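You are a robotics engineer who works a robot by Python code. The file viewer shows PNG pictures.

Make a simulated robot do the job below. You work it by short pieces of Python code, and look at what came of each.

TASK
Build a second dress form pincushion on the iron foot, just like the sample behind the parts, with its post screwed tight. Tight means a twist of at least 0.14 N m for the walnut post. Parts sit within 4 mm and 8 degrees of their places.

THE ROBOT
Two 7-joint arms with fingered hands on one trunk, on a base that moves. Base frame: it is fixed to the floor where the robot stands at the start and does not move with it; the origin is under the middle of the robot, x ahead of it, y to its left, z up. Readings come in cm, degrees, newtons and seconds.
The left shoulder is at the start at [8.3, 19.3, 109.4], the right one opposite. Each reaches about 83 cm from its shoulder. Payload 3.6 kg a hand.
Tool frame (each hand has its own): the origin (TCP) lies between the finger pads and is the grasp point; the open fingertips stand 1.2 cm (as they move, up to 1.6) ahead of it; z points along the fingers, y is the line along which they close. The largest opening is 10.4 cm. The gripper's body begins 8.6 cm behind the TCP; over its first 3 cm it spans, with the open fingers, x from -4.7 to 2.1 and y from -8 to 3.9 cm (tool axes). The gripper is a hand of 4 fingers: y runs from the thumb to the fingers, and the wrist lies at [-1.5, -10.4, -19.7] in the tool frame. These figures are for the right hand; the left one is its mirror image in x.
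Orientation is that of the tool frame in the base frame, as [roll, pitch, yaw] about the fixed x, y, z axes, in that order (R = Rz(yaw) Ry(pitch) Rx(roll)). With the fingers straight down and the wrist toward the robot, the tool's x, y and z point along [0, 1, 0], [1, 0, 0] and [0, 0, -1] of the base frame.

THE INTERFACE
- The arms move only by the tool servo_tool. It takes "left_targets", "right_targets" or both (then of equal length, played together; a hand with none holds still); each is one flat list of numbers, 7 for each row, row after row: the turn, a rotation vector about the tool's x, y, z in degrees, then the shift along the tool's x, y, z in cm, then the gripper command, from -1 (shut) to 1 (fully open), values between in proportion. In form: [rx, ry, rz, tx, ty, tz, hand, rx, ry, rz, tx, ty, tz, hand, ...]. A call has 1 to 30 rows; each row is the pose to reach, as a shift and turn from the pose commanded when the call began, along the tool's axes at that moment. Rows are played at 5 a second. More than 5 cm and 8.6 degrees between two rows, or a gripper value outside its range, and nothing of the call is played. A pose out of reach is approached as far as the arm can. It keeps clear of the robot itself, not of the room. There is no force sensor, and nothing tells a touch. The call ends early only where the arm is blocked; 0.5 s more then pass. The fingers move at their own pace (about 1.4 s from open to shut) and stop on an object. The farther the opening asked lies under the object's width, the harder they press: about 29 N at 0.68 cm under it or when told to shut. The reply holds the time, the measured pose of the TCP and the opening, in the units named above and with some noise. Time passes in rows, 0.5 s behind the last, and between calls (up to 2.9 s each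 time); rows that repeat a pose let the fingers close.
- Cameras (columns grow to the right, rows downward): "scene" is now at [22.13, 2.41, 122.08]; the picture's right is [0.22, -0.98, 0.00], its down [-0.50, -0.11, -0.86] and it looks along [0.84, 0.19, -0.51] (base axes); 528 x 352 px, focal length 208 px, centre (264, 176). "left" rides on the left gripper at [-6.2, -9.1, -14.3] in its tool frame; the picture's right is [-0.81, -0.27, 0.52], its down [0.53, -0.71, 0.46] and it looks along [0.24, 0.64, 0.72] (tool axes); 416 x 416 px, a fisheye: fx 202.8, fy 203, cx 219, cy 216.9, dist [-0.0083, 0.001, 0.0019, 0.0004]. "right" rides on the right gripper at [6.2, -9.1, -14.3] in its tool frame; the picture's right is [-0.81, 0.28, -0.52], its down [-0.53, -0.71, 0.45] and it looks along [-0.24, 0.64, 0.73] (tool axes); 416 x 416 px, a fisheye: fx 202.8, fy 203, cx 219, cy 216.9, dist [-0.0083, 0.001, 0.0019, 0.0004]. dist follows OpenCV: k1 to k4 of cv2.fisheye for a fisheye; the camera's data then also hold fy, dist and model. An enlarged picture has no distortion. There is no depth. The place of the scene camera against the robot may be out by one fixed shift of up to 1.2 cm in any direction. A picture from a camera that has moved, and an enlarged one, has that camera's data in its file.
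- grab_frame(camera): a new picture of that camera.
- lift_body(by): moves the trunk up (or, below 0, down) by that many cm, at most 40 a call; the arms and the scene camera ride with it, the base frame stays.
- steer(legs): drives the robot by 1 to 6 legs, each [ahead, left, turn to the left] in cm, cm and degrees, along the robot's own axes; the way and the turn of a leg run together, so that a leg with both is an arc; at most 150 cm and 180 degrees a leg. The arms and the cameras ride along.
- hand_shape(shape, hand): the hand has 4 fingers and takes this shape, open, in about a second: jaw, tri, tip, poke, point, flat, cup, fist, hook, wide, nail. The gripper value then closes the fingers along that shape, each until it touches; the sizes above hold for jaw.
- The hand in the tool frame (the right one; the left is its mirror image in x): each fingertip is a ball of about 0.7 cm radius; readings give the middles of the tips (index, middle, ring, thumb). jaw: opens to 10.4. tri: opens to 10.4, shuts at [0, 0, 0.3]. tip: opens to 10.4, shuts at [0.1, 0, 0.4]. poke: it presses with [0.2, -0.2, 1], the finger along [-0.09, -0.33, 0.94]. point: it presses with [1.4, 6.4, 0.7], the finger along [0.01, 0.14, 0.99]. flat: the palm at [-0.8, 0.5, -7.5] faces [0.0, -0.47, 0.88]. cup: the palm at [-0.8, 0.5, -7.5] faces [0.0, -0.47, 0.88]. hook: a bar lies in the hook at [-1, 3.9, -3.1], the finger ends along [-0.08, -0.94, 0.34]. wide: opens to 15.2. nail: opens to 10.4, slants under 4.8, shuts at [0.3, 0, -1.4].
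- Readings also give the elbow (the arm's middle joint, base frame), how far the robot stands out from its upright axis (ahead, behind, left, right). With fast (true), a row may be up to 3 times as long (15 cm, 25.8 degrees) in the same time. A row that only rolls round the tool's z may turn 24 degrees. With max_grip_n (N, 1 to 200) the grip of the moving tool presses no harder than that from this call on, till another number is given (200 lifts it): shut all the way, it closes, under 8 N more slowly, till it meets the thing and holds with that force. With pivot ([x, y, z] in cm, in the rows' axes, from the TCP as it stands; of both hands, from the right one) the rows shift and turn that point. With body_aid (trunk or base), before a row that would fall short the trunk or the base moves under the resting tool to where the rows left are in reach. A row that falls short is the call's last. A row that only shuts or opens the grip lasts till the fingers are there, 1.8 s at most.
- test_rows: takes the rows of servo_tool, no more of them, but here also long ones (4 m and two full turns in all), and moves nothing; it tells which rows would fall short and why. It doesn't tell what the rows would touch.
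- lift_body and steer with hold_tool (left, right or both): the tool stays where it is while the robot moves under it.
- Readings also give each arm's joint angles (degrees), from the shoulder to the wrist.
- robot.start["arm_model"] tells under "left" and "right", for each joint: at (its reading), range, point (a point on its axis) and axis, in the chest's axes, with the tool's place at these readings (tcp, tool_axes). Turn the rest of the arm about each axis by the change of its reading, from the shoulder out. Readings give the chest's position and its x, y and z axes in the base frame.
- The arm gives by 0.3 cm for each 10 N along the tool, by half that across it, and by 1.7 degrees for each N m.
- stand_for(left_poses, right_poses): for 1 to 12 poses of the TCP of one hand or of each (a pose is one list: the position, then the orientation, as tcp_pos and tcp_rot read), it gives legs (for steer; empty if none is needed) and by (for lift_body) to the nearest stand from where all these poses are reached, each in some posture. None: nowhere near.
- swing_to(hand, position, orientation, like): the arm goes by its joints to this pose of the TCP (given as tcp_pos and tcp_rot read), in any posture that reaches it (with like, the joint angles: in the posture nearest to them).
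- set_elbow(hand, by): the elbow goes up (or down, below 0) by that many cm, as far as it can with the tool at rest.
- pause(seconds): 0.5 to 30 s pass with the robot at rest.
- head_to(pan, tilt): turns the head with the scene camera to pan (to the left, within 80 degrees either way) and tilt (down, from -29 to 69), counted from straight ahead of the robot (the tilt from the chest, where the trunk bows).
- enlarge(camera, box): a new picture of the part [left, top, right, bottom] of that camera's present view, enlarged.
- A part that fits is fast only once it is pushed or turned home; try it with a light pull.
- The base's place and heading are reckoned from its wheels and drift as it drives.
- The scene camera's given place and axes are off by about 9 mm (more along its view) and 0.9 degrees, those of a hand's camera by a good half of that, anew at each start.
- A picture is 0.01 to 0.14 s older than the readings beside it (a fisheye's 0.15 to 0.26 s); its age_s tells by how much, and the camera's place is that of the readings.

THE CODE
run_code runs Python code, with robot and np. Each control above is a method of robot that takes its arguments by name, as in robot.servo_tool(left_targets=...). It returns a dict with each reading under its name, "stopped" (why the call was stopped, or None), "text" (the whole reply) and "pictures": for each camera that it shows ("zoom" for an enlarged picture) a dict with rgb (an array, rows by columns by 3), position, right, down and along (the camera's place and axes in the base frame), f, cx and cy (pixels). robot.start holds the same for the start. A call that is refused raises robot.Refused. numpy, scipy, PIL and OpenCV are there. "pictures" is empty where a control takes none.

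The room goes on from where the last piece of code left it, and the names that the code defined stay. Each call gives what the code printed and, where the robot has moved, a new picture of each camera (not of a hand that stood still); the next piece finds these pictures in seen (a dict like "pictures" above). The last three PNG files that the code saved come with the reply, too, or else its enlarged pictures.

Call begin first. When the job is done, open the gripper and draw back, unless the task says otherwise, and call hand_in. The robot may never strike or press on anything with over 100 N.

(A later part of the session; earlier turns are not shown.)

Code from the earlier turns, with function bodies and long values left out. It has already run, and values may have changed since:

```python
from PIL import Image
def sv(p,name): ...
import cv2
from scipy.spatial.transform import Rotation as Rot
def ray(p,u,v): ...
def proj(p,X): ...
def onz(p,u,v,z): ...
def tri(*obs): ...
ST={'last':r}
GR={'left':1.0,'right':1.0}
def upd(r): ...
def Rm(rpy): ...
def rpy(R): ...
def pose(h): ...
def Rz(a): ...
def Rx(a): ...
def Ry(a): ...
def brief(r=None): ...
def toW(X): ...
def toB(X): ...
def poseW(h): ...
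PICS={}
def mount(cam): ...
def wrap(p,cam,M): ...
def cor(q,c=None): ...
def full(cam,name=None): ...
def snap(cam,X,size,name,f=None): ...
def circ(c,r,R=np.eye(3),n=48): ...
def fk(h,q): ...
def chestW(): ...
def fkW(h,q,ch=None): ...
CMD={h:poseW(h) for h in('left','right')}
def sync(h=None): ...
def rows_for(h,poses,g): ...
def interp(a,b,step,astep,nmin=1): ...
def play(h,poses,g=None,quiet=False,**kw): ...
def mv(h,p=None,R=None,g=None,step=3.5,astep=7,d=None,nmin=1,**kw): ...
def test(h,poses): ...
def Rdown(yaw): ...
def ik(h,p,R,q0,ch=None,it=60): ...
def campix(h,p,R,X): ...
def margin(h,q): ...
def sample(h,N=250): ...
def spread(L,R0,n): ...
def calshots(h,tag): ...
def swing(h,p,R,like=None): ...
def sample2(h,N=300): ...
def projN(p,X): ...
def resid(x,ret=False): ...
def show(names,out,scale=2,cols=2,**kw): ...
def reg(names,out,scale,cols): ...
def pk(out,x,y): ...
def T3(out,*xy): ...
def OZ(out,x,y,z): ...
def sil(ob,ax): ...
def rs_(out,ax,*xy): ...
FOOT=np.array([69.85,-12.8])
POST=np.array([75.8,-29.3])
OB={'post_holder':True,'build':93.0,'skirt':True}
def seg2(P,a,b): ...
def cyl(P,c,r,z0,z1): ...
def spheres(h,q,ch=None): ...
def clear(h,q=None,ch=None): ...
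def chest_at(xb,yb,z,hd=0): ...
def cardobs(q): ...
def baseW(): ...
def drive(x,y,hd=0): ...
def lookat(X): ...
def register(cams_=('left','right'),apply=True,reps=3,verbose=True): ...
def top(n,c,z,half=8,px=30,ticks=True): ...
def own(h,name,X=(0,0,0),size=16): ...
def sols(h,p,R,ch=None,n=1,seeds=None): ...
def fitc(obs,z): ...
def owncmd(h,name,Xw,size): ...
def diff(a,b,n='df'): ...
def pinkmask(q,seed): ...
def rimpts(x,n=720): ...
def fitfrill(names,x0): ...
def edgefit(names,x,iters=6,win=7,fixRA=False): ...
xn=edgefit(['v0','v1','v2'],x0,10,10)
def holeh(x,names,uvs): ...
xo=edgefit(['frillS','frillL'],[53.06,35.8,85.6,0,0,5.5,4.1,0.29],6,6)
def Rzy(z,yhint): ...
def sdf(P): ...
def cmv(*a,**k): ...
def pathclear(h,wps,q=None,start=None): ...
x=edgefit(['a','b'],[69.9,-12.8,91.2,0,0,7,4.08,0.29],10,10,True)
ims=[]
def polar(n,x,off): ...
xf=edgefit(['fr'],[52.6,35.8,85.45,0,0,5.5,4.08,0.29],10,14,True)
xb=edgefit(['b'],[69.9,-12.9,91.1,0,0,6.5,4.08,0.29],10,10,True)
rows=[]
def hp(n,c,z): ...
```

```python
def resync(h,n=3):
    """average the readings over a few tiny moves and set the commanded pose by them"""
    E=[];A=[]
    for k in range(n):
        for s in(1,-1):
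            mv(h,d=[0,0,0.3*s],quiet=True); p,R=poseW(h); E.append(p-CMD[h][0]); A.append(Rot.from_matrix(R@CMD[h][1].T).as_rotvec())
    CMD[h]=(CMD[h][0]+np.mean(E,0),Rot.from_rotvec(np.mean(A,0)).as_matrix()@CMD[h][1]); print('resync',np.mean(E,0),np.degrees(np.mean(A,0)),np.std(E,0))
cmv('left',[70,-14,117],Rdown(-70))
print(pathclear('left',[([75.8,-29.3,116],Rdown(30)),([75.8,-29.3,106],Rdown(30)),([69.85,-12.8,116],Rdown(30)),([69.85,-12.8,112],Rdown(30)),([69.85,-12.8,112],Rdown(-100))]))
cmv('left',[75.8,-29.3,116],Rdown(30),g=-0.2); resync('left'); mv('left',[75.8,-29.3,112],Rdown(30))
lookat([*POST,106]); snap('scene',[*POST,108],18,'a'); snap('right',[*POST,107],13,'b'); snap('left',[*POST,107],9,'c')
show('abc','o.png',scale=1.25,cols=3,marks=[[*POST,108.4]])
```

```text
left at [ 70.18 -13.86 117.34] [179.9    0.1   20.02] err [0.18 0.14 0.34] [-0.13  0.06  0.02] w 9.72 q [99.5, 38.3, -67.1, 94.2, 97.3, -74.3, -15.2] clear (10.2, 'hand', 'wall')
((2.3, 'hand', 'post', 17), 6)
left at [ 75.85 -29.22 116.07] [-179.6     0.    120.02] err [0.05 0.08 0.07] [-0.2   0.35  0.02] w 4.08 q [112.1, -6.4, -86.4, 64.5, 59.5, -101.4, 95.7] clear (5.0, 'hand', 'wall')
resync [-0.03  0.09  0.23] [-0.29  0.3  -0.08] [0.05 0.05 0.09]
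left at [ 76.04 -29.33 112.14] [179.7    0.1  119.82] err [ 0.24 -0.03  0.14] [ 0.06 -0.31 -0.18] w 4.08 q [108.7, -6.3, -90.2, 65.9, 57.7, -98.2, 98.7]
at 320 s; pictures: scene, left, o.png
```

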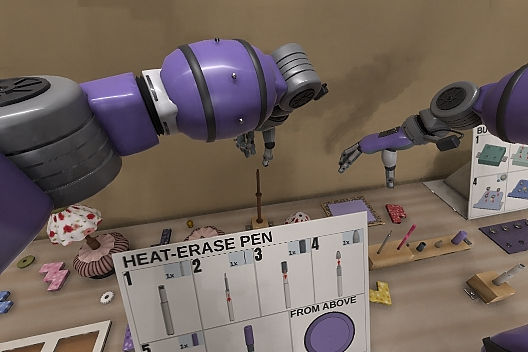

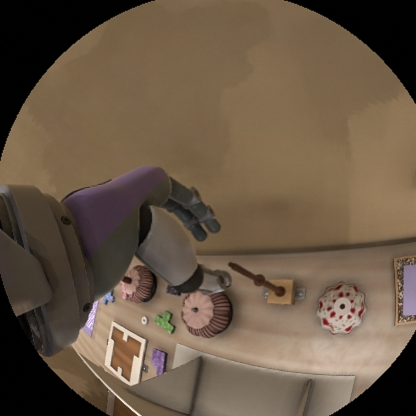

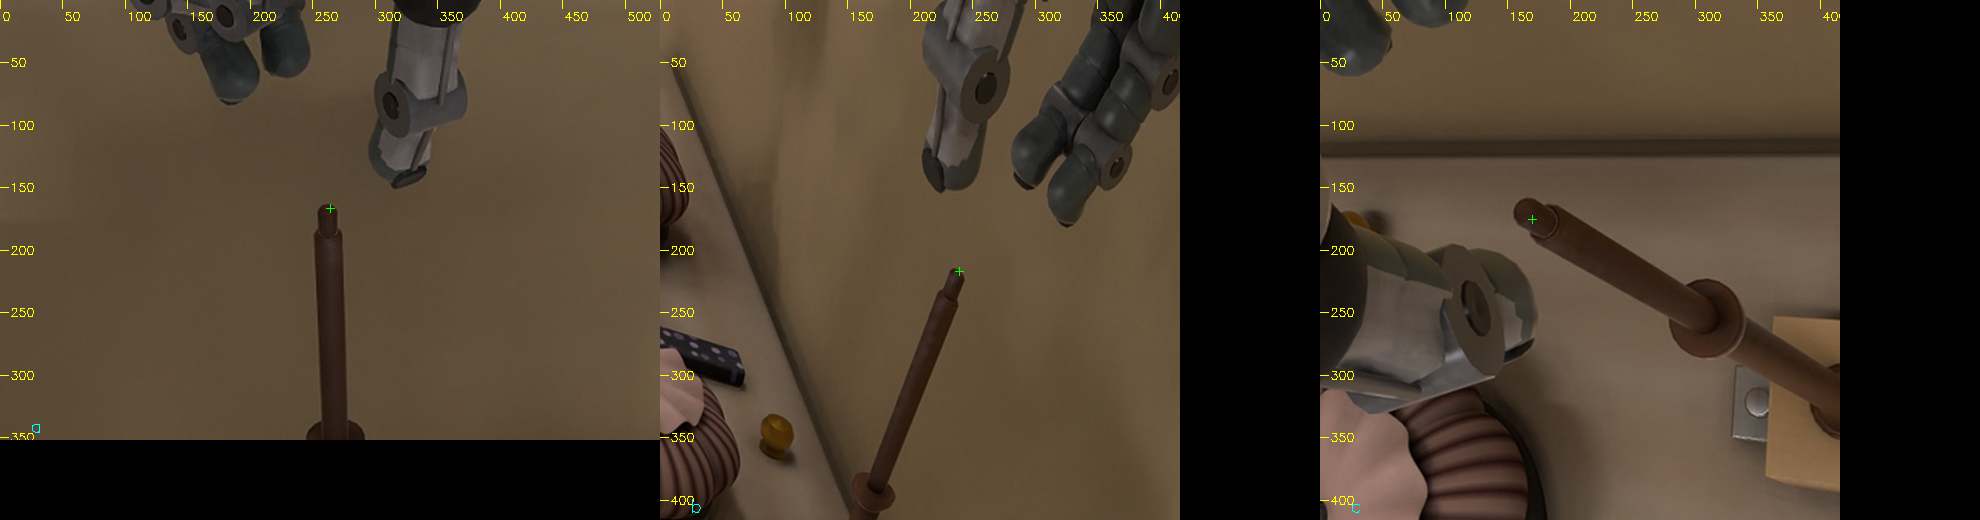

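```python
PT,e=T3('o.png',(327,209),(957,272),(1528,211)); print(PT,e)
R_=Rdown(30); pg=np.array([PT[0],PT[1],105.9])-R_@np.array([0,0.2,0])
cmv('left',pg,R_,step=1.5,minc=1.0); upd(robot.pause(seconds=1)); mv('left',g=-0.6); print(ST['last']['left_fingertips'])
p,R=poseW('left'); snap('scene',p,14,'a'); snap('right',p,10,'b'); own('left','c',(0,0,0),7)
show(['a','b','cW'],'o.png',scale=1.25,cols=3,marks=[p+R@np.array(t) for t in ST['last']['left_fingertips']]+[p+R@np.array([0,.2,.4])])
```

```text
[ 75.87 -29.2  108.33] [0.05 0.07 0.08]
left at [ 75.87 -29.29 105.93] [179.7    0.   119.92] err [0.18 0.01 0.03] [ 0.15 -0.26 -0.08] w 4.08 q [103.2, -6.3, -94.4, 66.2, 54.6, -94.0, 102.3] clear (2.3, 'hand', 'post')
left at [ 75.84 -29.28 105.91] [179.7    0.1  119.92] err [0.14 0.02 0.01] [ 0.06 -0.31 -0.08] w 2.22 q [103.2, -6.3, -94.4, 66.4, 54.6, -94.0, 102.4]
[[-0.76, 1.52, 0.31], [0.84, 1.69, 0.39], [2.5, -0.69, -5.79], [-0.03, -1.48, 0.18]]
at 324 s; pictures: scene, left, o.png
```

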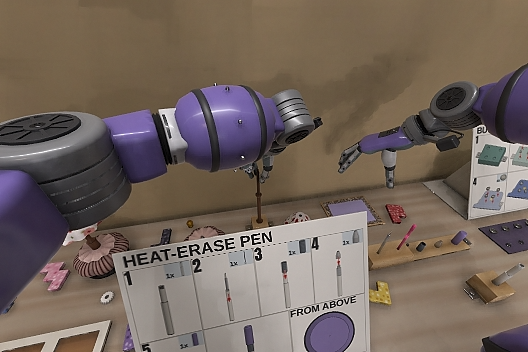

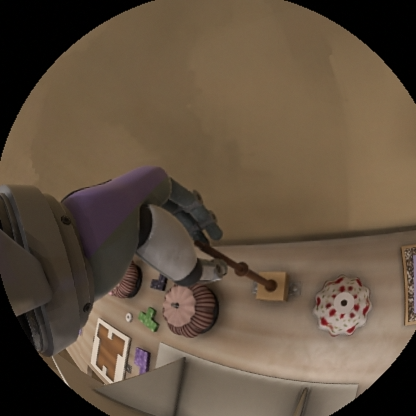

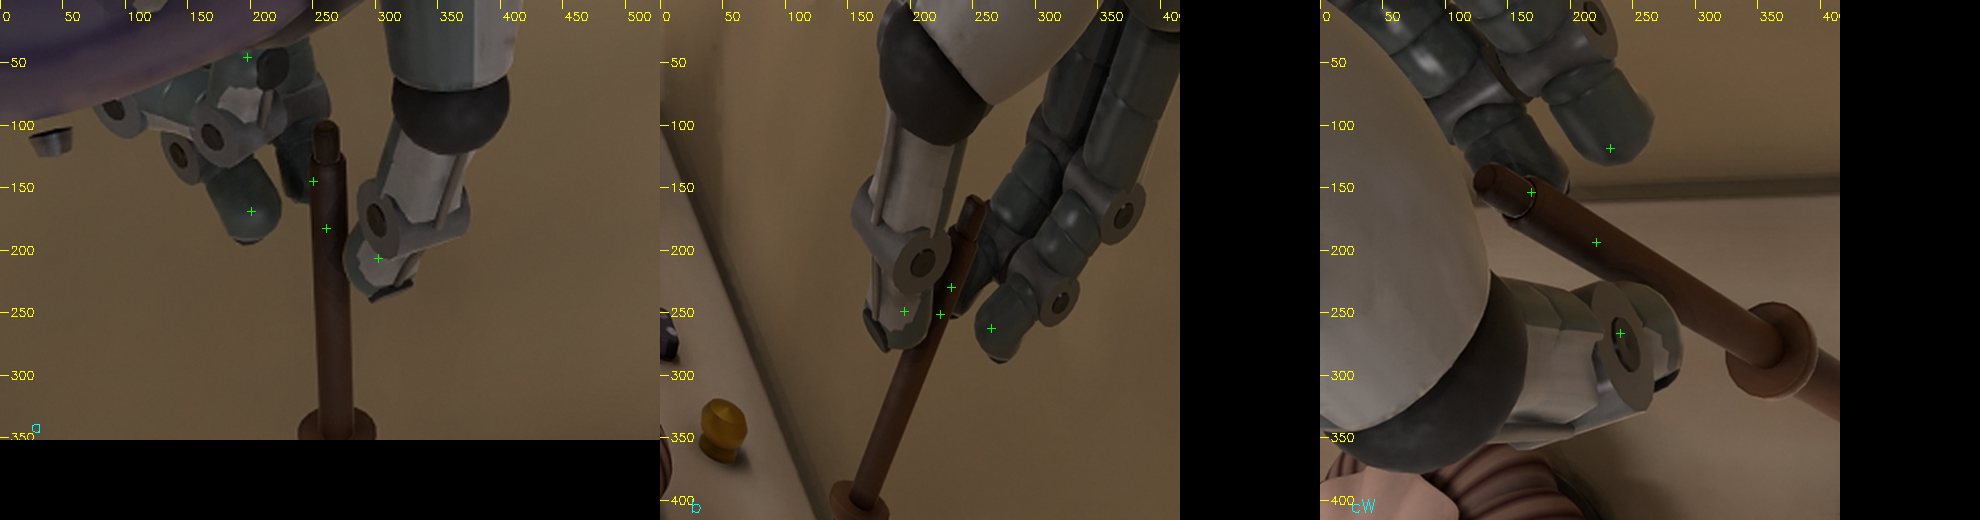

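```python
def sph(q,c,r=0.7):
    z=np.array(c)-q['position']; z/=np.linalg.norm(z); return circ(c,r,Rzy(z,[0.3,1,0.1]))
def bright(n,k=1.8):
    q=dict(PICS[n]); q['rgb']=np.clip(q['rgb']*k,0,255).astype('uint8'); PICS[n+'b']=q; return n+'b'
tp=ST['last']['left_fingertips']
show([bright('c',2.5)],'o.png',scale=2,curves=[sph(PICS['c'],tp[i]) for i in(0,1,3)])
show([bright('g0')],'o2.png',scale=2.5,curves=[sph(PICS['g0'],t) for t in[[-0.87,5.61,0.4],[0.88,5.69,0.37],[-0.03,-5.69,0.23]]])
show([bright('b',2.5)],'o3.png',scale=2,curves=[sph(PICS['b'],p+R@np.array(tp[i])) for i in(0,1,3)])
```

```text
at 324 s; pictures: o.png, o2.png, o3.png
```

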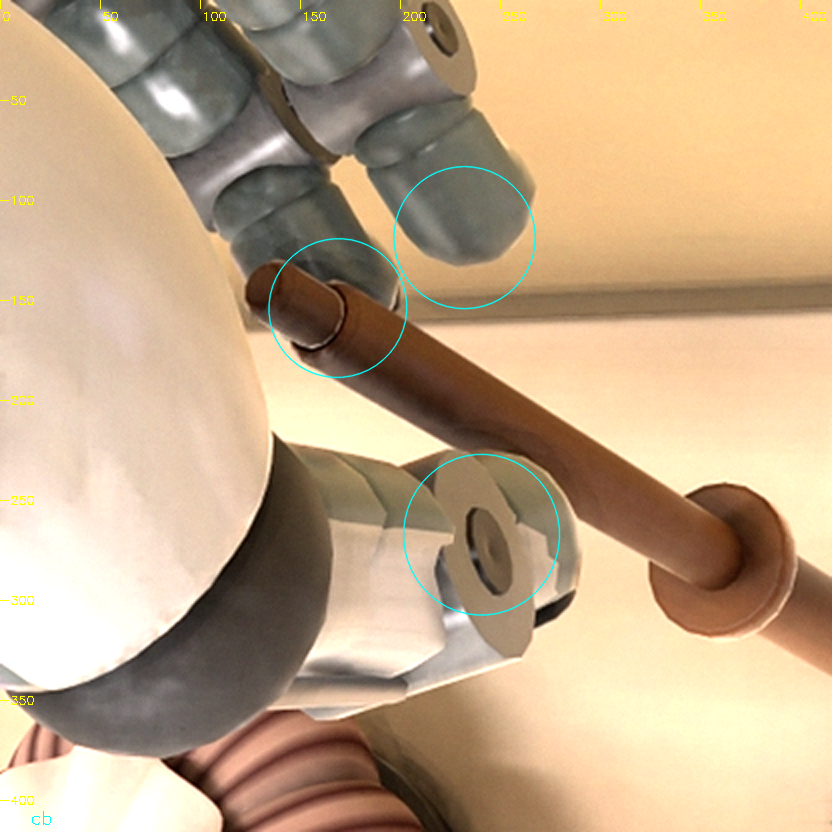

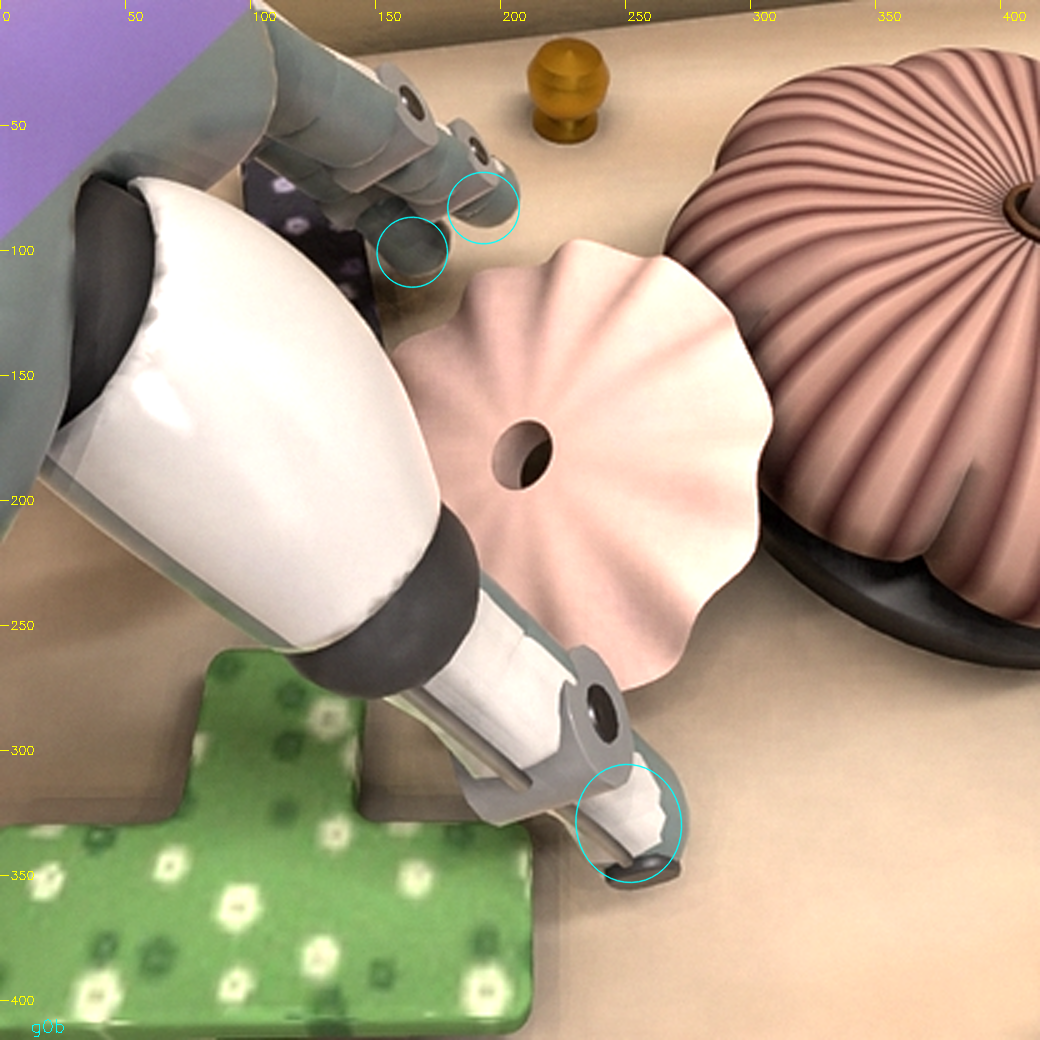

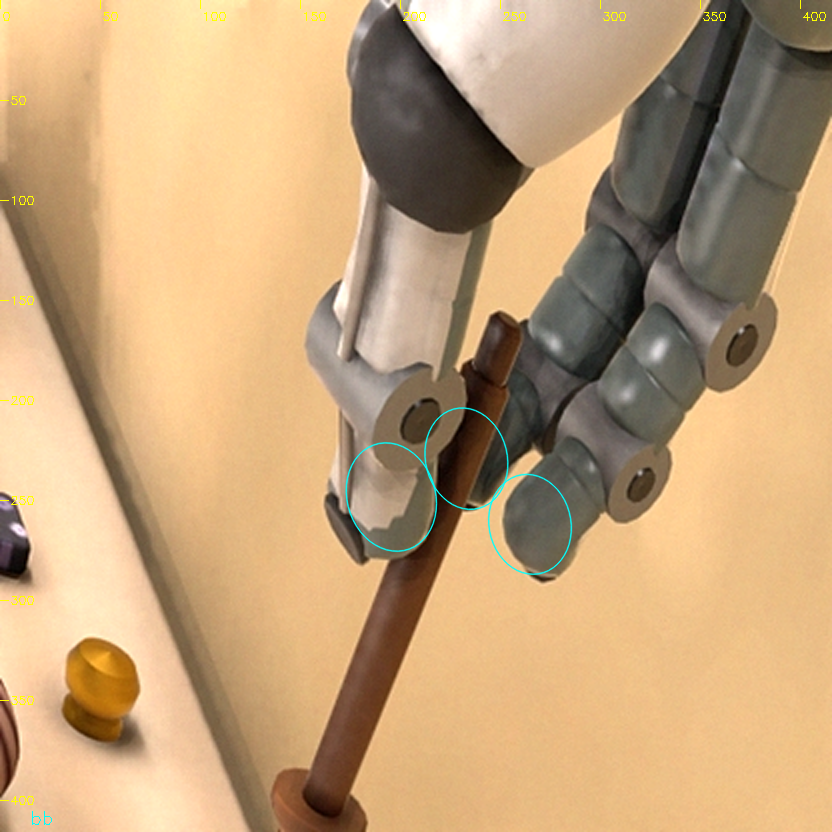

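```python
mv('left',g=-1,max_grip_n=16,nmin=6); print(ST['last']['left_fingertips'])
own('left','c0',(0,0,3),10)
mv('left',d=[0,0,4],step=0.6); own('left','c1',(0,0,3),10); print(ST['last']['left_fingertips'])
cmv('left',d=[0,0,6.5],step=1.5,minc=-9); OB['post_holder']=False; upd(robot.pause(seconds=1)); own('left','c2',(0,0,3),10)
p,R=poseW('left'); snap('right',p-[0,0,10],26,'b')
show(['c0','c1','c2','b'],'o.png',scale=1.5,cols=2,curves=[[p+[0,0,3],p-[0,0,21]]][:0])
```

```text
left at [ 75.83 -29.29 105.9 ] [179.7    0.   119.92] err [ 0.13  0.01 -0.  ] [ 0.15 -0.26 -0.08] w 0.0 q [103.2, -6.3, -94.4, 66.4, 54.6, -94.0, 102.4]
[[-0.75, 0.1, 0.33], [0.88, 0.13, 0.06], [2.52, -0.55, -6.51], [-0.07, 0.18, 0.07]]
left at [ 75.81 -29.39 109.82] [179.7    0.   119.92] err [ 0.12 -0.09 -0.08] [ 0.15 -0.26 -0.08] w 0.0 q [106.5, -6.1, -91.3, 66.7, 56.3, -97.2, 100.1]
[[-0.86, -0.02, 0.28], [0.91, 0.09, 0.22], [2.49, -0.41, -6.58], [-0.07, 0.18, 0.07]]
left at [ 75.84 -29.25 116.43] [179.8    0.   119.92] err [0.14 0.04 0.03] [ 0.1  -0.17 -0.08] w 0.0 q [112.7, -6.7, -87.6, 64.3, 60.1, -100.8, 95.9] clear (5.2, 'hand', 'wall')
at 330 s; pictures: scene, left, o.png
```

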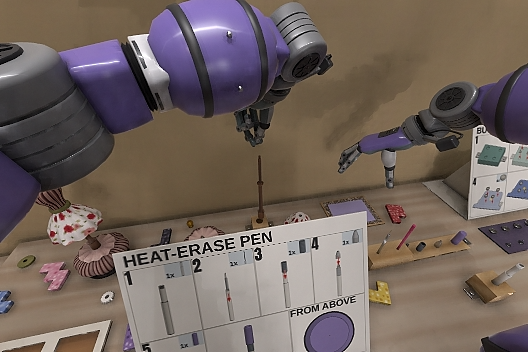

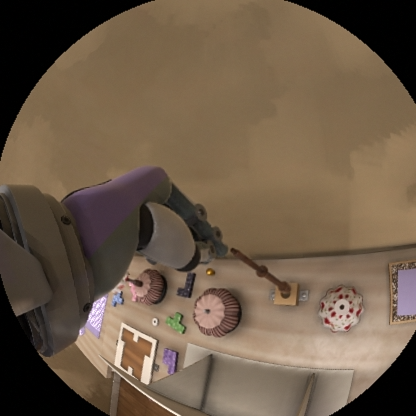

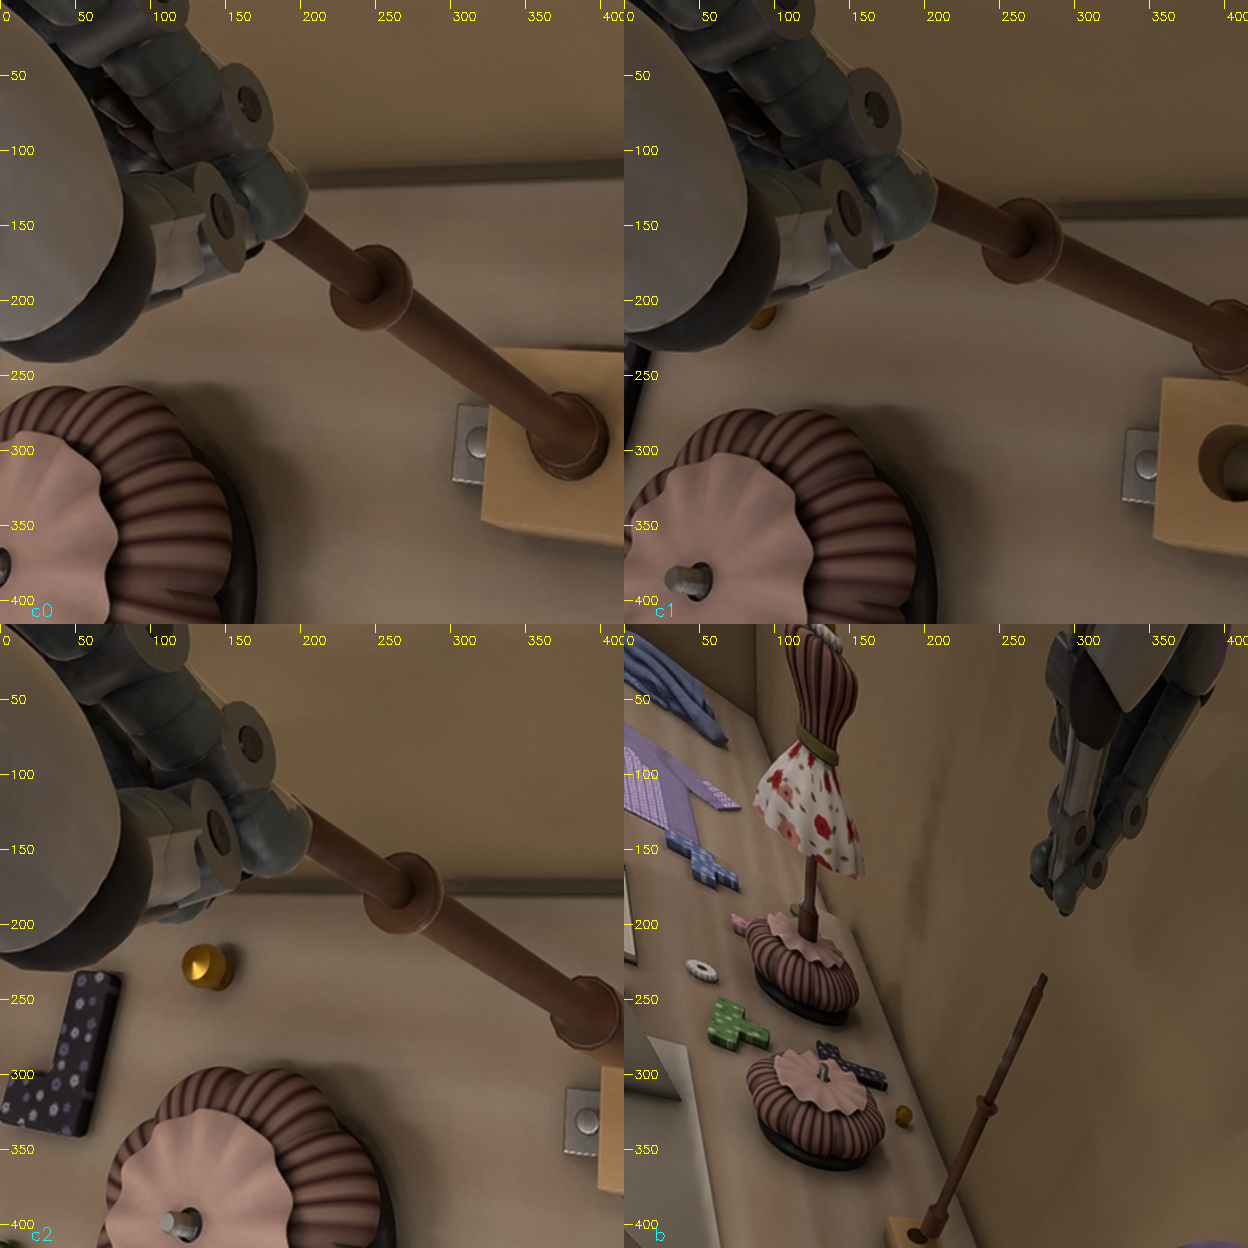

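```python
OB['post_holder']=True
snap('right',[77,-29.3,90],9,'a'); snap('right',[77,-29.3,101],26,'b'); snap('left',[77,-29.3,90],9,'c'); snap('scene',[77,-29.3,101],50,'d'); snap('left',[77,-29.3,98],20,'e')
show([bright('a'),bright('b'),bright('c'),bright('d')],'o.png',scale=1.5,cols=2)
```

```text
at 332 s; pictures: o.png
```

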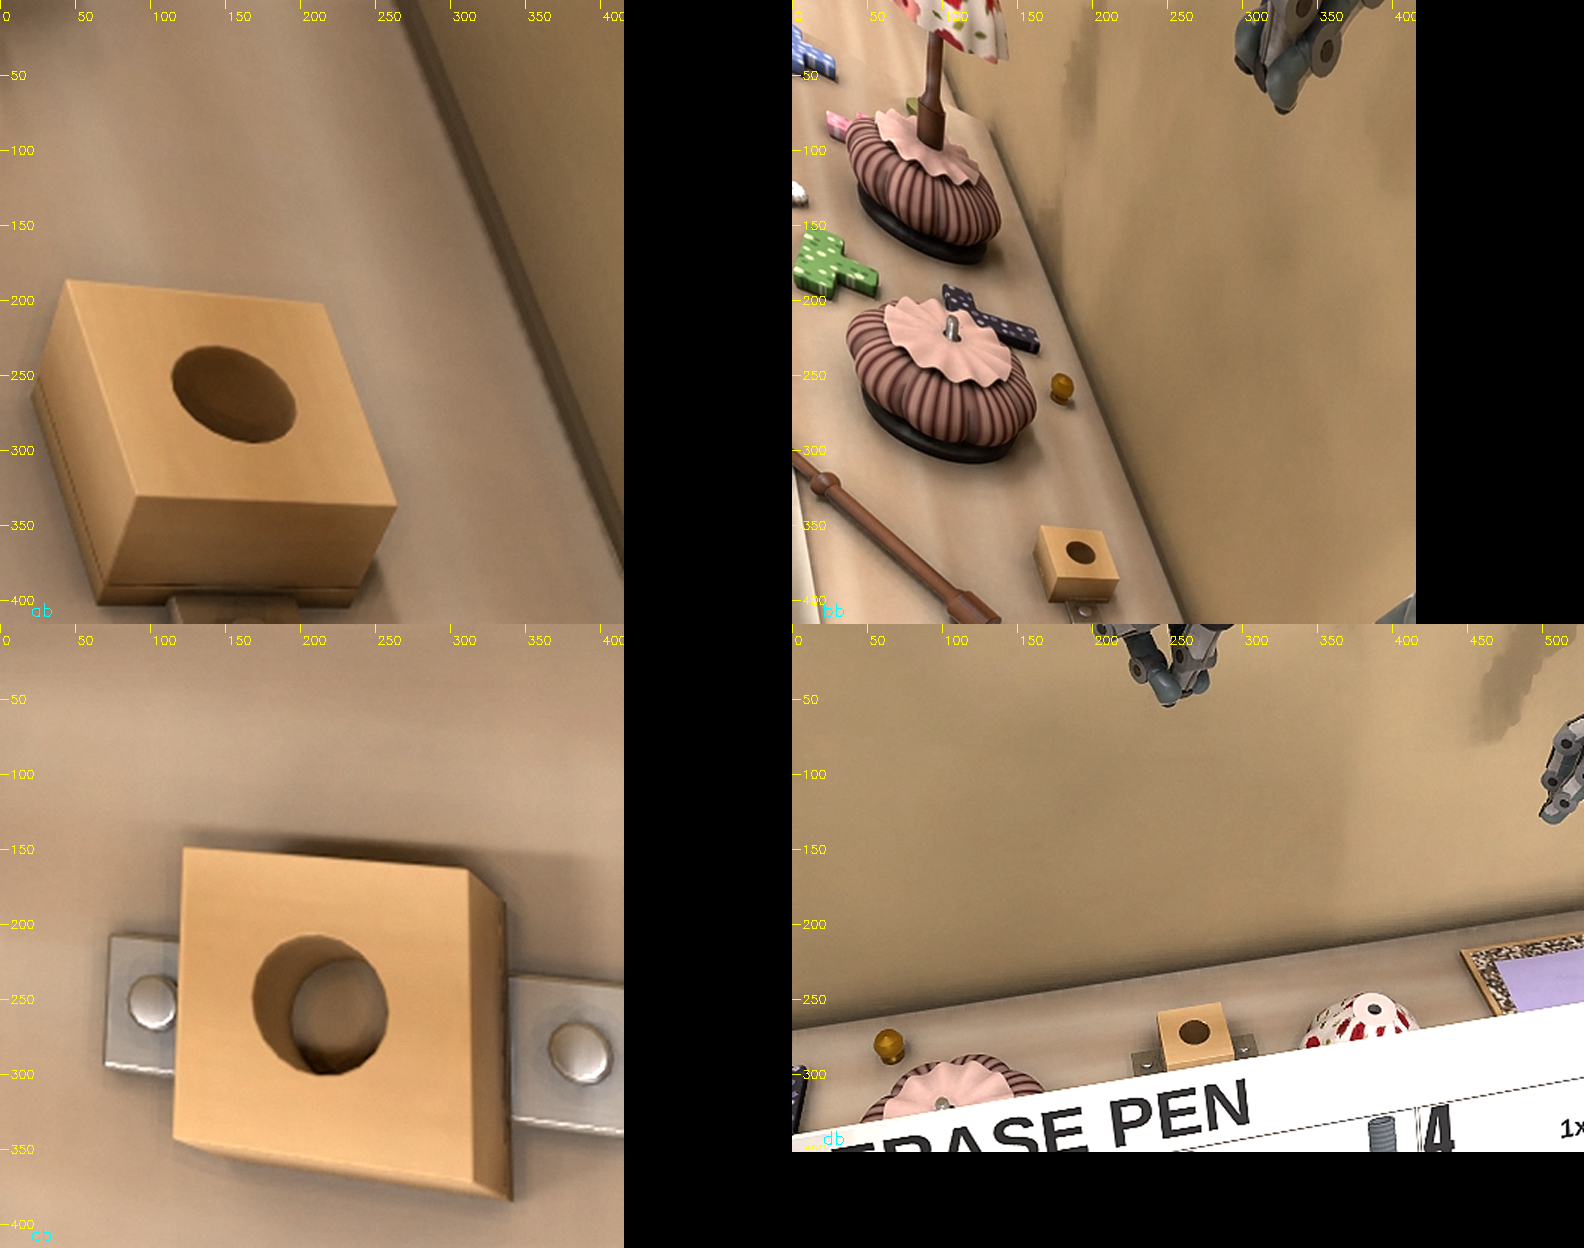

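```python
OB['post_holder']=False
upd(robot.pause(seconds=1)); mv('left',g=0.0,quiet=True)
fl,fr=full('left','fl'),full('right','fr_')
snap('right',[63,-22,86],34,'a',fr); snap('left',[63,-22,86],30,'b',fl)
show([bright('a',1.4),bright('b',1.4)],'o.png',scale=1.9,cols=2)
Image.fromarray(np.hstack([top('b',[66,-24],85.8,20,16,False),top('a',[66,-24],85.8,20,16,False)])).save('o2.png')
```

```text
at 334 s; pictures: scene, left, o.png, o2.png
```

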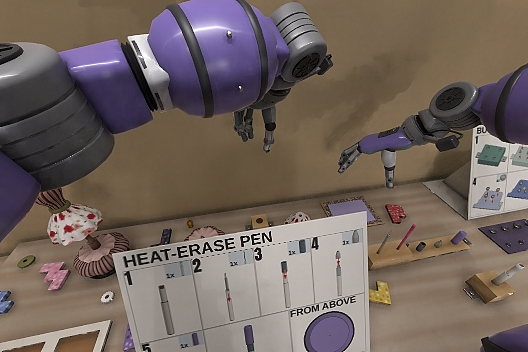

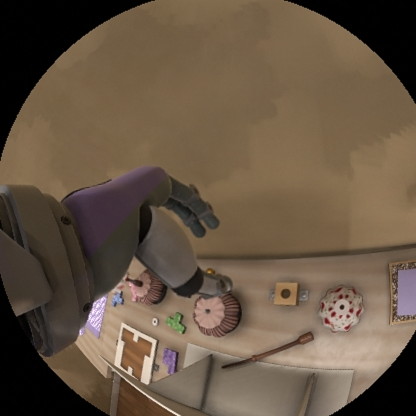

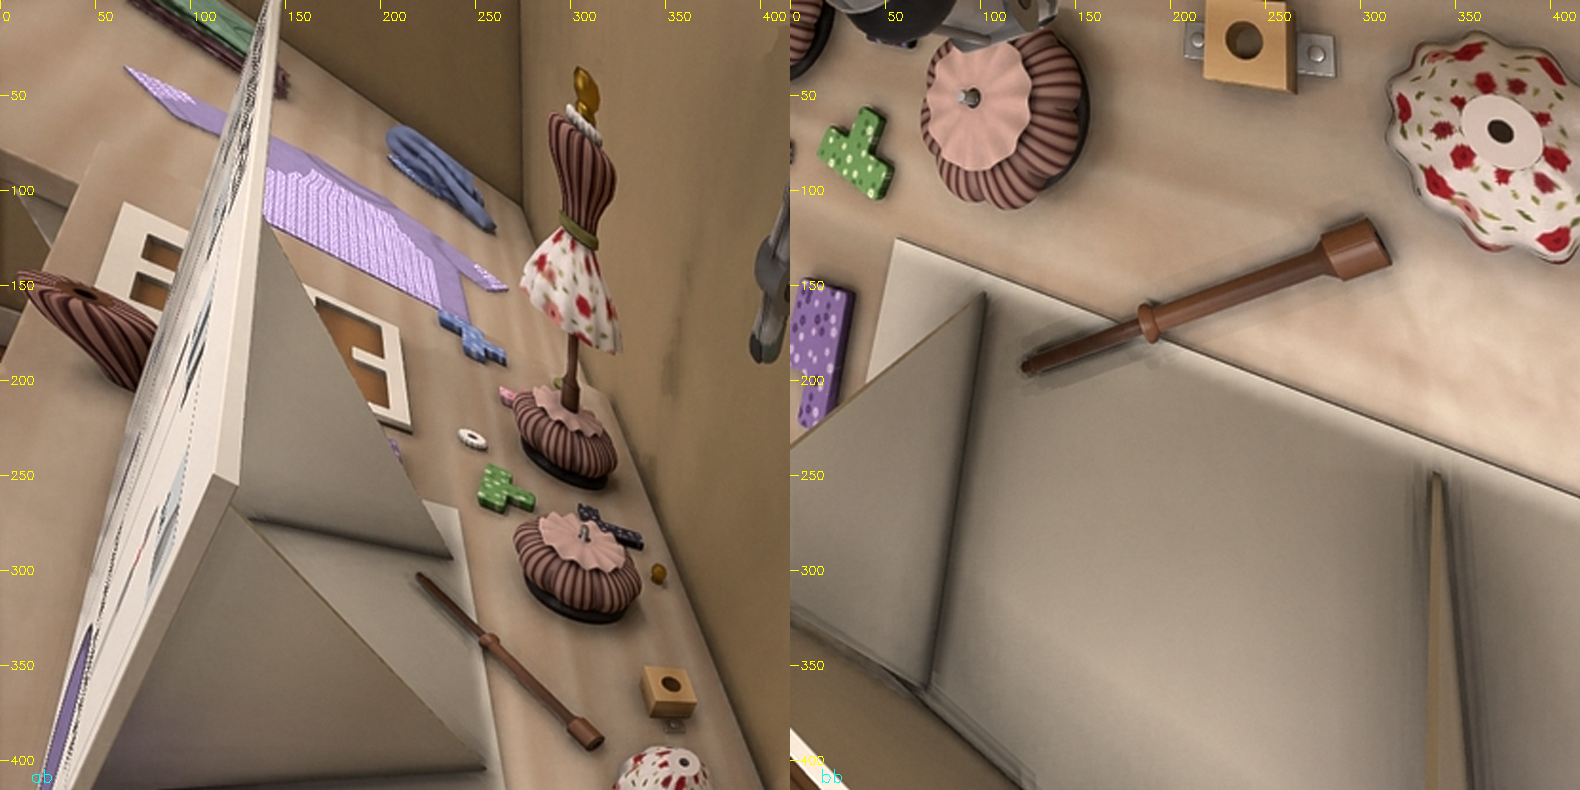

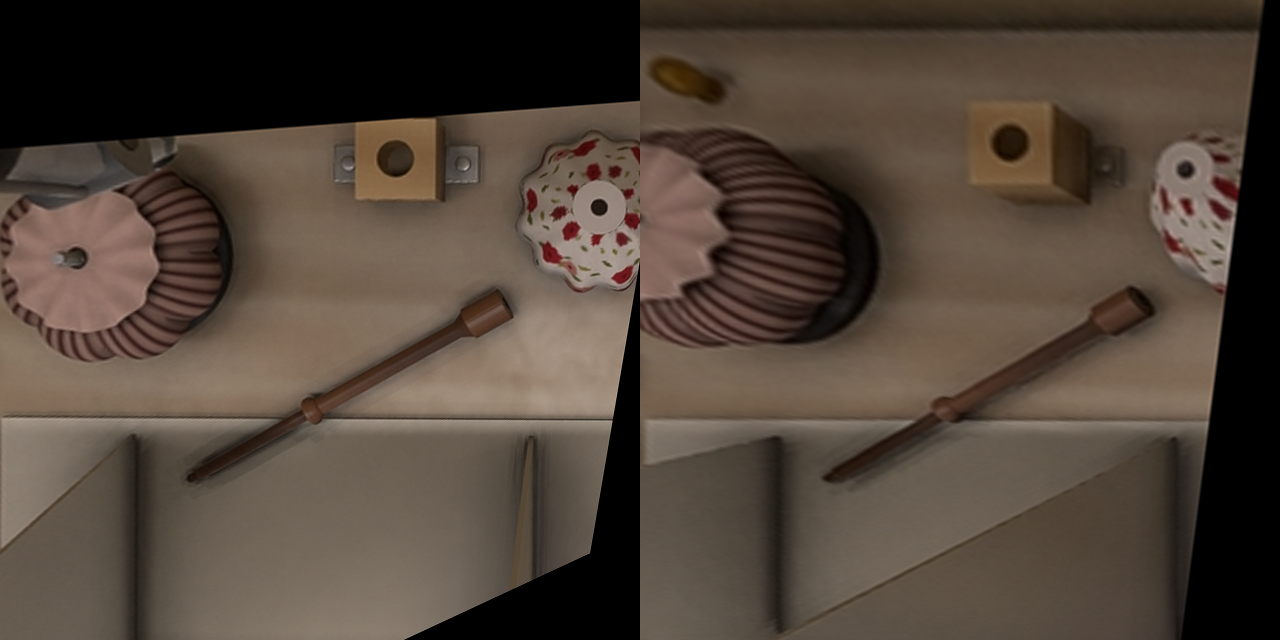

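```python
SOCK,e1=T3('o.png',(1381,241),(594,742)); TIP,e2=T3('o.png',(1024,367),(419,577)); print(SOCK,e1,TIP,e2,np.linalg.norm(TIP-SOCK))
AX=(TIP-SOCK)/np.linalg.norm(TIP-SOCK); hd=np.degrees(np.arctan2(AX[1],AX[0])); print(hd)
_sdf2=sdf
def sdf(P):
    D=_sdf2(P); D['build']=np.minimum(cyl(P,FOOT,6.2,85,91.5),cyl(P,FOOT,OB.get('br',0.5),85,OB['build'])); D['holder']=cyl(P,POST,3.2,85,88.2)
    if OB['skirt']: D['skirt']=np.minimum(cyl(P,np.array([72.7,-41.3]),5.2,85,88),cyl(P,np.array([72.7,-41.3]),3,85,91.4))
    return D
def nullfam(h,p,R,q,ch,n=8,stepd=9):
    out=[q]
    for sg in(1,-1):
        qq=q.copy(); prev=None
        for k in range(n):
            pp,RR,P,Ax=fk(h,qq); J=np.r_[np.cross(Ax,pp-P).T/20,Ax.T]; v=np.linalg.svd(J)[2][-1]
            v=v*sg*np.sign(v[2]) if prev is None else v*np.sign(v@prev); prev=v
            qq,e=ik(h,p,R,qq+stepd*v,ch,it=8)
            if e>3e-3: break
            out.append(qq)
    return out
def best(h,p,R,ch,seeds=([90,35,-70,70,90,-60,-30],[90,35,-70,70,130,-60,-120])):
    B=None
    for s in seeds:
        q,e=ik(h,p,R,s,ch,it=30)
        if e>3e-3: continue
        for qq in nullfam(h,p,R,q,ch):
            c=clear(h,qq,ch); sc=min(c[0],margin(h,qq)/2)
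            if B is None or sc>B[0]: B=(round(sc,1),c,np.round(qq).astype(int).tolist())
        break
    return B
def Rpost(lean): return Rdown(hd+90)@Ry(lean)
print(Rpost(15)[:,2],Rpost(0)[:,0])
for xb,yb in[(21,-20),(27,-20),(27,-10),(27,-30)]:
    for s in(7,11):
        for lean in(0,15,25):
            print(xb,yb,s,lean,best('left',SOCK+s*AX+[0,0,0.2],Rpost(lean),chest_at(xb,yb,128.8)))
```

```text
[ 67.   -35.71  86.53] [0.09 0.09] [ 56.01 -15.75  85.49] [0.03 0.03] 22.81256109648053
118.85072315400991
[ 0.12 -0.23 -0.97] [ 0.48 -0.88  0.  ]
21 -20 7 0 None
21 -20 7 15 (1.8, (1.8, 'hand', 'card'), [91, -1, -123, 51, 150, -60, -130])
21 -20 7 25 (1.0, (1.0, 'fore', 'card'), [90, 6, -120, 61, 148, -51, -137])
21 -20 11 0 (0.8, (0.8, 'hand', 'card'), [86, -2, -112, 46, 131, -75, -115])
21 -20 11 15 (-0.1, (-0.1, 'fore', 'card'), [85, 11, -107, 64, 127, -61, -120])
21 -20 11 25 (-0.8, (-0.8, 'hand', 'card'), [85, 16, -110, 71, 133, -51, -129])
27 -20 7 0 (2.7, (2.7, 'hand', 'card'), [89, -3, -118, 57, 135, -66, -108])
27 -20 7 15 (1.8, (1.8, 'hand', 'card'), [82, 10, -104, 73, 118, -57, -109])
27 -20 7 25 (1.1, (1.1, 'hand', 'card'), [65, 17, -80, 80, 97, -64, -110])
27 -20 11 0 (0.8, (0.8, 'hand', 'card'), [81, 8, -102, 70, 114, -71, -99])
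27 -20 11 15 (-0.1, (-0.1, 'hand', 'card'), [67, 19, -82, 83, 97, -70, -102])
27 -20 11 25 (-0.8, (-0.8, 'hand', 'card'), [63, 24, -80, 88, 96, -63, -109])
27 -10 7 0 None
27 -10 7 15 (1.8, (1.8, 'hand', 'card'), [84, -10, -110, 52, 129, -57, -112])
27 -10 7 25 (1.1, (1.1, 'hand', 'card'), [67, -1, -82, 63, 97, -61, -109])
27 -10 11 0 (0.8, (0.8, 'hand', 'card'), [82, -12, -108, 47, 124, -71, -103])
27 -10 11 15 (-0.1, (-0.1, 'hand', 'card'), [69, 1, -85, 67, 96, -68, -100])
27 -10 11 25 (-0.8, (-0.8, 'hand', 'card'), [66, 8, -83, 75, 95, -60, -105])
27 -30 7 0 (2.7, (2.7, 'hand', 'card'), [88, 16, -111, 73, 124, -68, -107])
27 -30 7 15 (1.8, (1.8, 'hand', 'card'), [85, 26, -108, 84, 121, -57, -116])
27 -30 7 25 (1.1, (1.1, 'fore', 'card'), [82, 32, -105, 88, 121, -51, -124])
27 -30 11 0 (0.8, (0.8, 'hand', 'card'), [84, 24, -106, 81, 116, -70, -104])
27 -30 11 15 (-0.1, (-0.1, 'hand', 'card'), [77, 34, -96, 90, 110, -63, -112])
27 -30 11 25 (-0.8, (-0.8, 'fore', 'card'), [64, 39, -81, 94, 104, -64, -119])
at 334 s; pictures: none, as the robot has not moved
```

```python
_sdf3=sdf
def sdf(P):
    D=_sdf3(P); Q=P[:,[0,2]]
    d1=np.hypot(np.maximum(seg2(Q,(40.8,85.2),(55.7,111.4))-0.4,0),np.maximum(np.maximum(P[:,1]+3.4,-45.6-P[:,1]),0))
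    V=[(41,85.2),(52.5,105.5),(58.6,85.2)]; d2=np.min([seg2(Q,V[i],V[(i+1)%3]) for i in range(3)],axis=0)
    ins=np.all([((V[(i+1)%3][0]-V[i][0])*(Q[:,1]-V[i][1])-(V[(i+1)%3][1]-V[i][1])*(Q[:,0]-V[i][0]))<0 for i in range(3)],axis=0); d2=np.where(ins,0,d2)
    D['card']=d1; D['rib']=np.hypot(d2,np.minimum(np.abs(P[:,1]+12.1),np.abs(P[:,1]+37.2)))-0.2; return D
SOCK[2]=86.1; TIP[2]=86.1; AX=(TIP-SOCK)/np.linalg.norm(TIP-SOCK)
def Rside(az,lean=0,h='left'):
    """post upright, index up; wrist at azimuth ~az from the post, hand coming 'lean' degrees from above"""
    if h=='left': return Rdown(az-117.8)@Ry(90-lean)
    return Rdown(az+117.8)@Ry(-(90-lean))
print(Rside(135),Rside(135)@np.array([1.5,-10.4,-19.7]))
for xb,yb in[(27,-20),(27,-12),(30,-12)]:
    ch=chest_at(xb,yb,128.8)
    for s in(9,11.5):
        for lean in(0,10): print(xb,yb,s,lean,best('left',SOCK+s*AX+[0,0,0.3],Rpost(lean),ch))
    for az in(140,125,110): print('  stud',az,best('left',[*FOOT,103],Rside(az,5),ch,([60,50,-50,100,40,-50,100],)))
```

```text
[[-0.    0.96 -0.3 ]
 [ 0.    0.3   0.96]
 [ 1.    0.   -0.  ]] [ -4.11 -21.89   1.5 ]
27 -20 9 0 (5.9, (5.9, 'hand', 'build'), [95, -2, -127, 64, 145, -60, -112])
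27 -20 9 10 (5.2, (5.2, 'hand', 'build'), [95, 6, -124, 74, 141, -50, -116])
27 -20 11.5 0 (4.4, (4.4, 'hand', 'build'), [91, 6, -117, 72, 130, -62, -104])
27 -20 11.5 10 (3.8, (3.8, 'hand', 'build'), [90, 13, -115, 80, 127, -53, -108])
  stud 140 None
  stud 125 None
  stud 110 (-4.4, (-4.4, 'fore', 'card'), [110, -22, -144, 91, 66, -114, 74])
27 -12 9 0 (np.float64(2.8), (3.2, 'upper', 'card'), [90, -17, -129, 43, 151, -66, -112])
27 -12 9 10 (4.7, (4.7, 'fore', 'card'), [92, -8, -125, 59, 147, -53, -115])
27 -12 11.5 0 (4.4, (4.4, 'hand', 'build'), [93, -11, -128, 55, 148, -61, -110])
27 -12 11.5 10 (3.8, (3.8, 'hand', 'build'), [89, -1, -116, 68, 131, -53, -107])
  stud 140 None
  stud 125 None
  stud 110 None
30 -12 9 0 (4.9, (4.9, 'upper', 'card'), [91, -13, -123, 56, 141, -60, -104])
30 -12 9 10 (5.2, (5.2, 'hand', 'build'), [86, -2, -111, 69, 124, -54, -101])
30 -12 11.5 0 (4.4, (4.4, 'hand', 'build'), [87, -4, -113, 66, 126, -62, -96])
30 -12 11.5 10 (3.8, (3.8, 'hand', 'build'), [69, 5, -86, 76, 95, -70, -92])
  stud 140 None
  stud 125 None
  stud 110 None
at 334 s; pictures: none, as the robot has not moved
```

```python
def Rside(az,lean=0,h='left'):
    if h=='left': return Rdown(az-117.8)@Ry(-(90-lean))
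    return Rdown(az+117.8)@Ry(90-lean)
print(Rside(135)@np.array([1.5,-10.4,-19.7]))
for xb,yb,z in[(27,-20,128.8),(21,-20,128.8),(21,-10,128.8),(21,-10,120),(15,-10,120)]:
    ch=chest_at(xb,yb,z)
    for az in(150,135,120,105): print(xb,yb,z,'stud',az,best('left',[*FOOT,103],Rside(az,8),ch,([60,50,-50,100,40,-50,100],[60,50,-50,100,-40,50,160])))
```

```text
[-15.76  15.74  -1.5 ]
27 -20 128.8 stud 150 (-3.0, (-3.0, 'wrist', 'card'), [5, 37, -29, 127, -30, -27, 142])
27 -20 128.8 stud 135 (-1.3, (-1.3, 'cam', 'card'), [11, 47, -30, 121, -1, -10, 125])
27 -20 128.8 stud 120 (3.0, (3.0, 'cam', 'card'), [41, 61, -63, 111, 42, 10, 97])
27 -20 128.8 stud 105 (0.9, (0.9, 'wrist', 'sample'), [86, 58, -115, 99, 41, 33, 110])
21 -20 128.8 stud 150 (-3.0, (-3.0, 'wrist', 'card'), [16, 34, -31, 117, -20, -25, 136])
21 -20 128.8 stud 135 (-1.2, (-1.2, 'cam', 'card'), [24, 44, -36, 110, 17, -9, 111])
21 -20 128.8 stud 120 (3.0, (3.0, 'cam', 'card'), [66, 57, -88, 99, 54, 18, 95])
21 -20 128.8 stud 105 (0.9, (0.9, 'wrist', 'sample'), [39, 39, -34, 85, 128, -44, 0])
21 -10 128.8 stud 150 (-3.0, (-3.0, 'wrist', 'card'), [22, 21, -42, 113, -31, -35, 137])
21 -10 128.8 stud 135 (-1.3, (-1.3, 'cam', 'card'), [28, 29, -43, 109, -3, -19, 121])
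21 -10 128.8 stud 120 (3.0, (3.0, 'cam', 'card'), [47, 40, -61, 100, 37, -2, 97])
21 -10 128.8 stud 105 (0.9, (0.9, 'wrist', 'sample'), [88, 38, -116, 88, 57, 29, 103])
21 -10 120 stud 150 (-3.0, (-3.0, 'wrist', 'card'), [40, 26, -46, 130, -20, -54, 132])
21 -10 120 stud 135 (-1.3, (-1.3, 'cam', 'card'), [43, 34, -42, 127, 3, -37, 122])
21 -10 120 stud 120 (3.0, (3.0, 'cam', 'card'), [54, 42, -48, 118, 37, -20, 100])
21 -10 120 stud 105 (0.9, (0.9, 'wrist', 'sample'), [66, 45, -57, 106, 111, -19, 33])
15 -10 120 stud 150 (-3.0, (-3.0, 'wrist', 'card'), [47, 23, -44, 119, -14, -48, 130])
15 -10 120 stud 135 (-1.3, (-1.3, 'cam', 'card'), [51, 31, -43, 114, 11, -32, 116])
15 -10 120 stud 120 (3.0, (3.0, 'cam', 'card'), [65, 40, -55, 105, 54, -15, 88])
15 -10 120 stud 105 (0.9, (0.9, 'wrist', 'sample'), [67, 35, -50, 91, 115, -29, 25])
at 334 s; pictures: none, as the robot has not moved
```

```python
cmv('left',[60,-22,124],Rdown(-40)); upd(robot.hand_shape(shape='jaw',hand='left')); GR['left']=1
cmv('right',[63,-57,108],Rdown(45))
drive(27,-20)
lookat([55,-24,105]); register(('left','right','scene'),True,reps=1)
print(baseW()); brief()
PGp=SOCK+11.5*AX; print(PGp)
print(pathclear('left',[([62,-24,122],Rdown(-100)),([63,-24,118],Rpost(0)),([65,-25,105],Rpost(0)),(PGp+[0,0,5],Rpost(0)),(PGp+[0,0,.3],Rpost(0))]))
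```

```text
left at [ 59.99 -21.98 124.05] [179.8   -0.4   50.02] err [-0.01  0.02  0.05] [ 0.18 -0.41  0.02] w 5.17 q [116.7, 31.7, -73.9, 118.9, 82.6, -80.3, 50.1] clear (16.9, 'hand', 'card')
right at [ 62.96 -57.1  108.02] [179.8   -0.1  135.02] err [-0.04 -0.1   0.02] [ 0.21 -0.07  0.02] w 10.41 q [-9.0, 97.5, 15.3, 102.3, 118.5, -50.5, -40.4] clear (12.0, 'hand', 'card')
stopped None
base [ 26.9  -20.01  -0.18]
left 40 [-0.07 -0.24 -0.05 -0.08  0.11 -0.11] 0.08
scene 42 [ 0.   -0.   -0.05 -0.07  0.08 -0.04] 0.07
registered 2 [-0.04 -0.12 -0.05 -0.07  0.1  -0.07]
[ 26.93 -19.92  -0.1 ]
t 345.2 stopped None
left [122.62, -9.81, 124.03] [179.9, -0.2, 89.0] w 9.71 jaw q [116.8, 31.6, -73.9, 118.7, 82.7, -80.3, 50.1] el [93.14, 12.2, 135.71]
right [146.84, -35.25, 108.06] [180.0, -0.2, 173.7] w 10.41 jaw q [-9.2, 97.7, 15.4, 102.2, 118.6, -50.5, -40.4] el [127.73, -67.14, 131.88]
base [90.85, -32.67, 39.0] chest [91.33, -32.07, 128.99] trunk [-50.7, 2.9]
[ 61.46 -25.64  86.1 ]
((-0.3, 'upper', 'card', 33), 13)
at 346 s; pictures: scene, right, left, 740_zoom.png, 743_zoom.png
```

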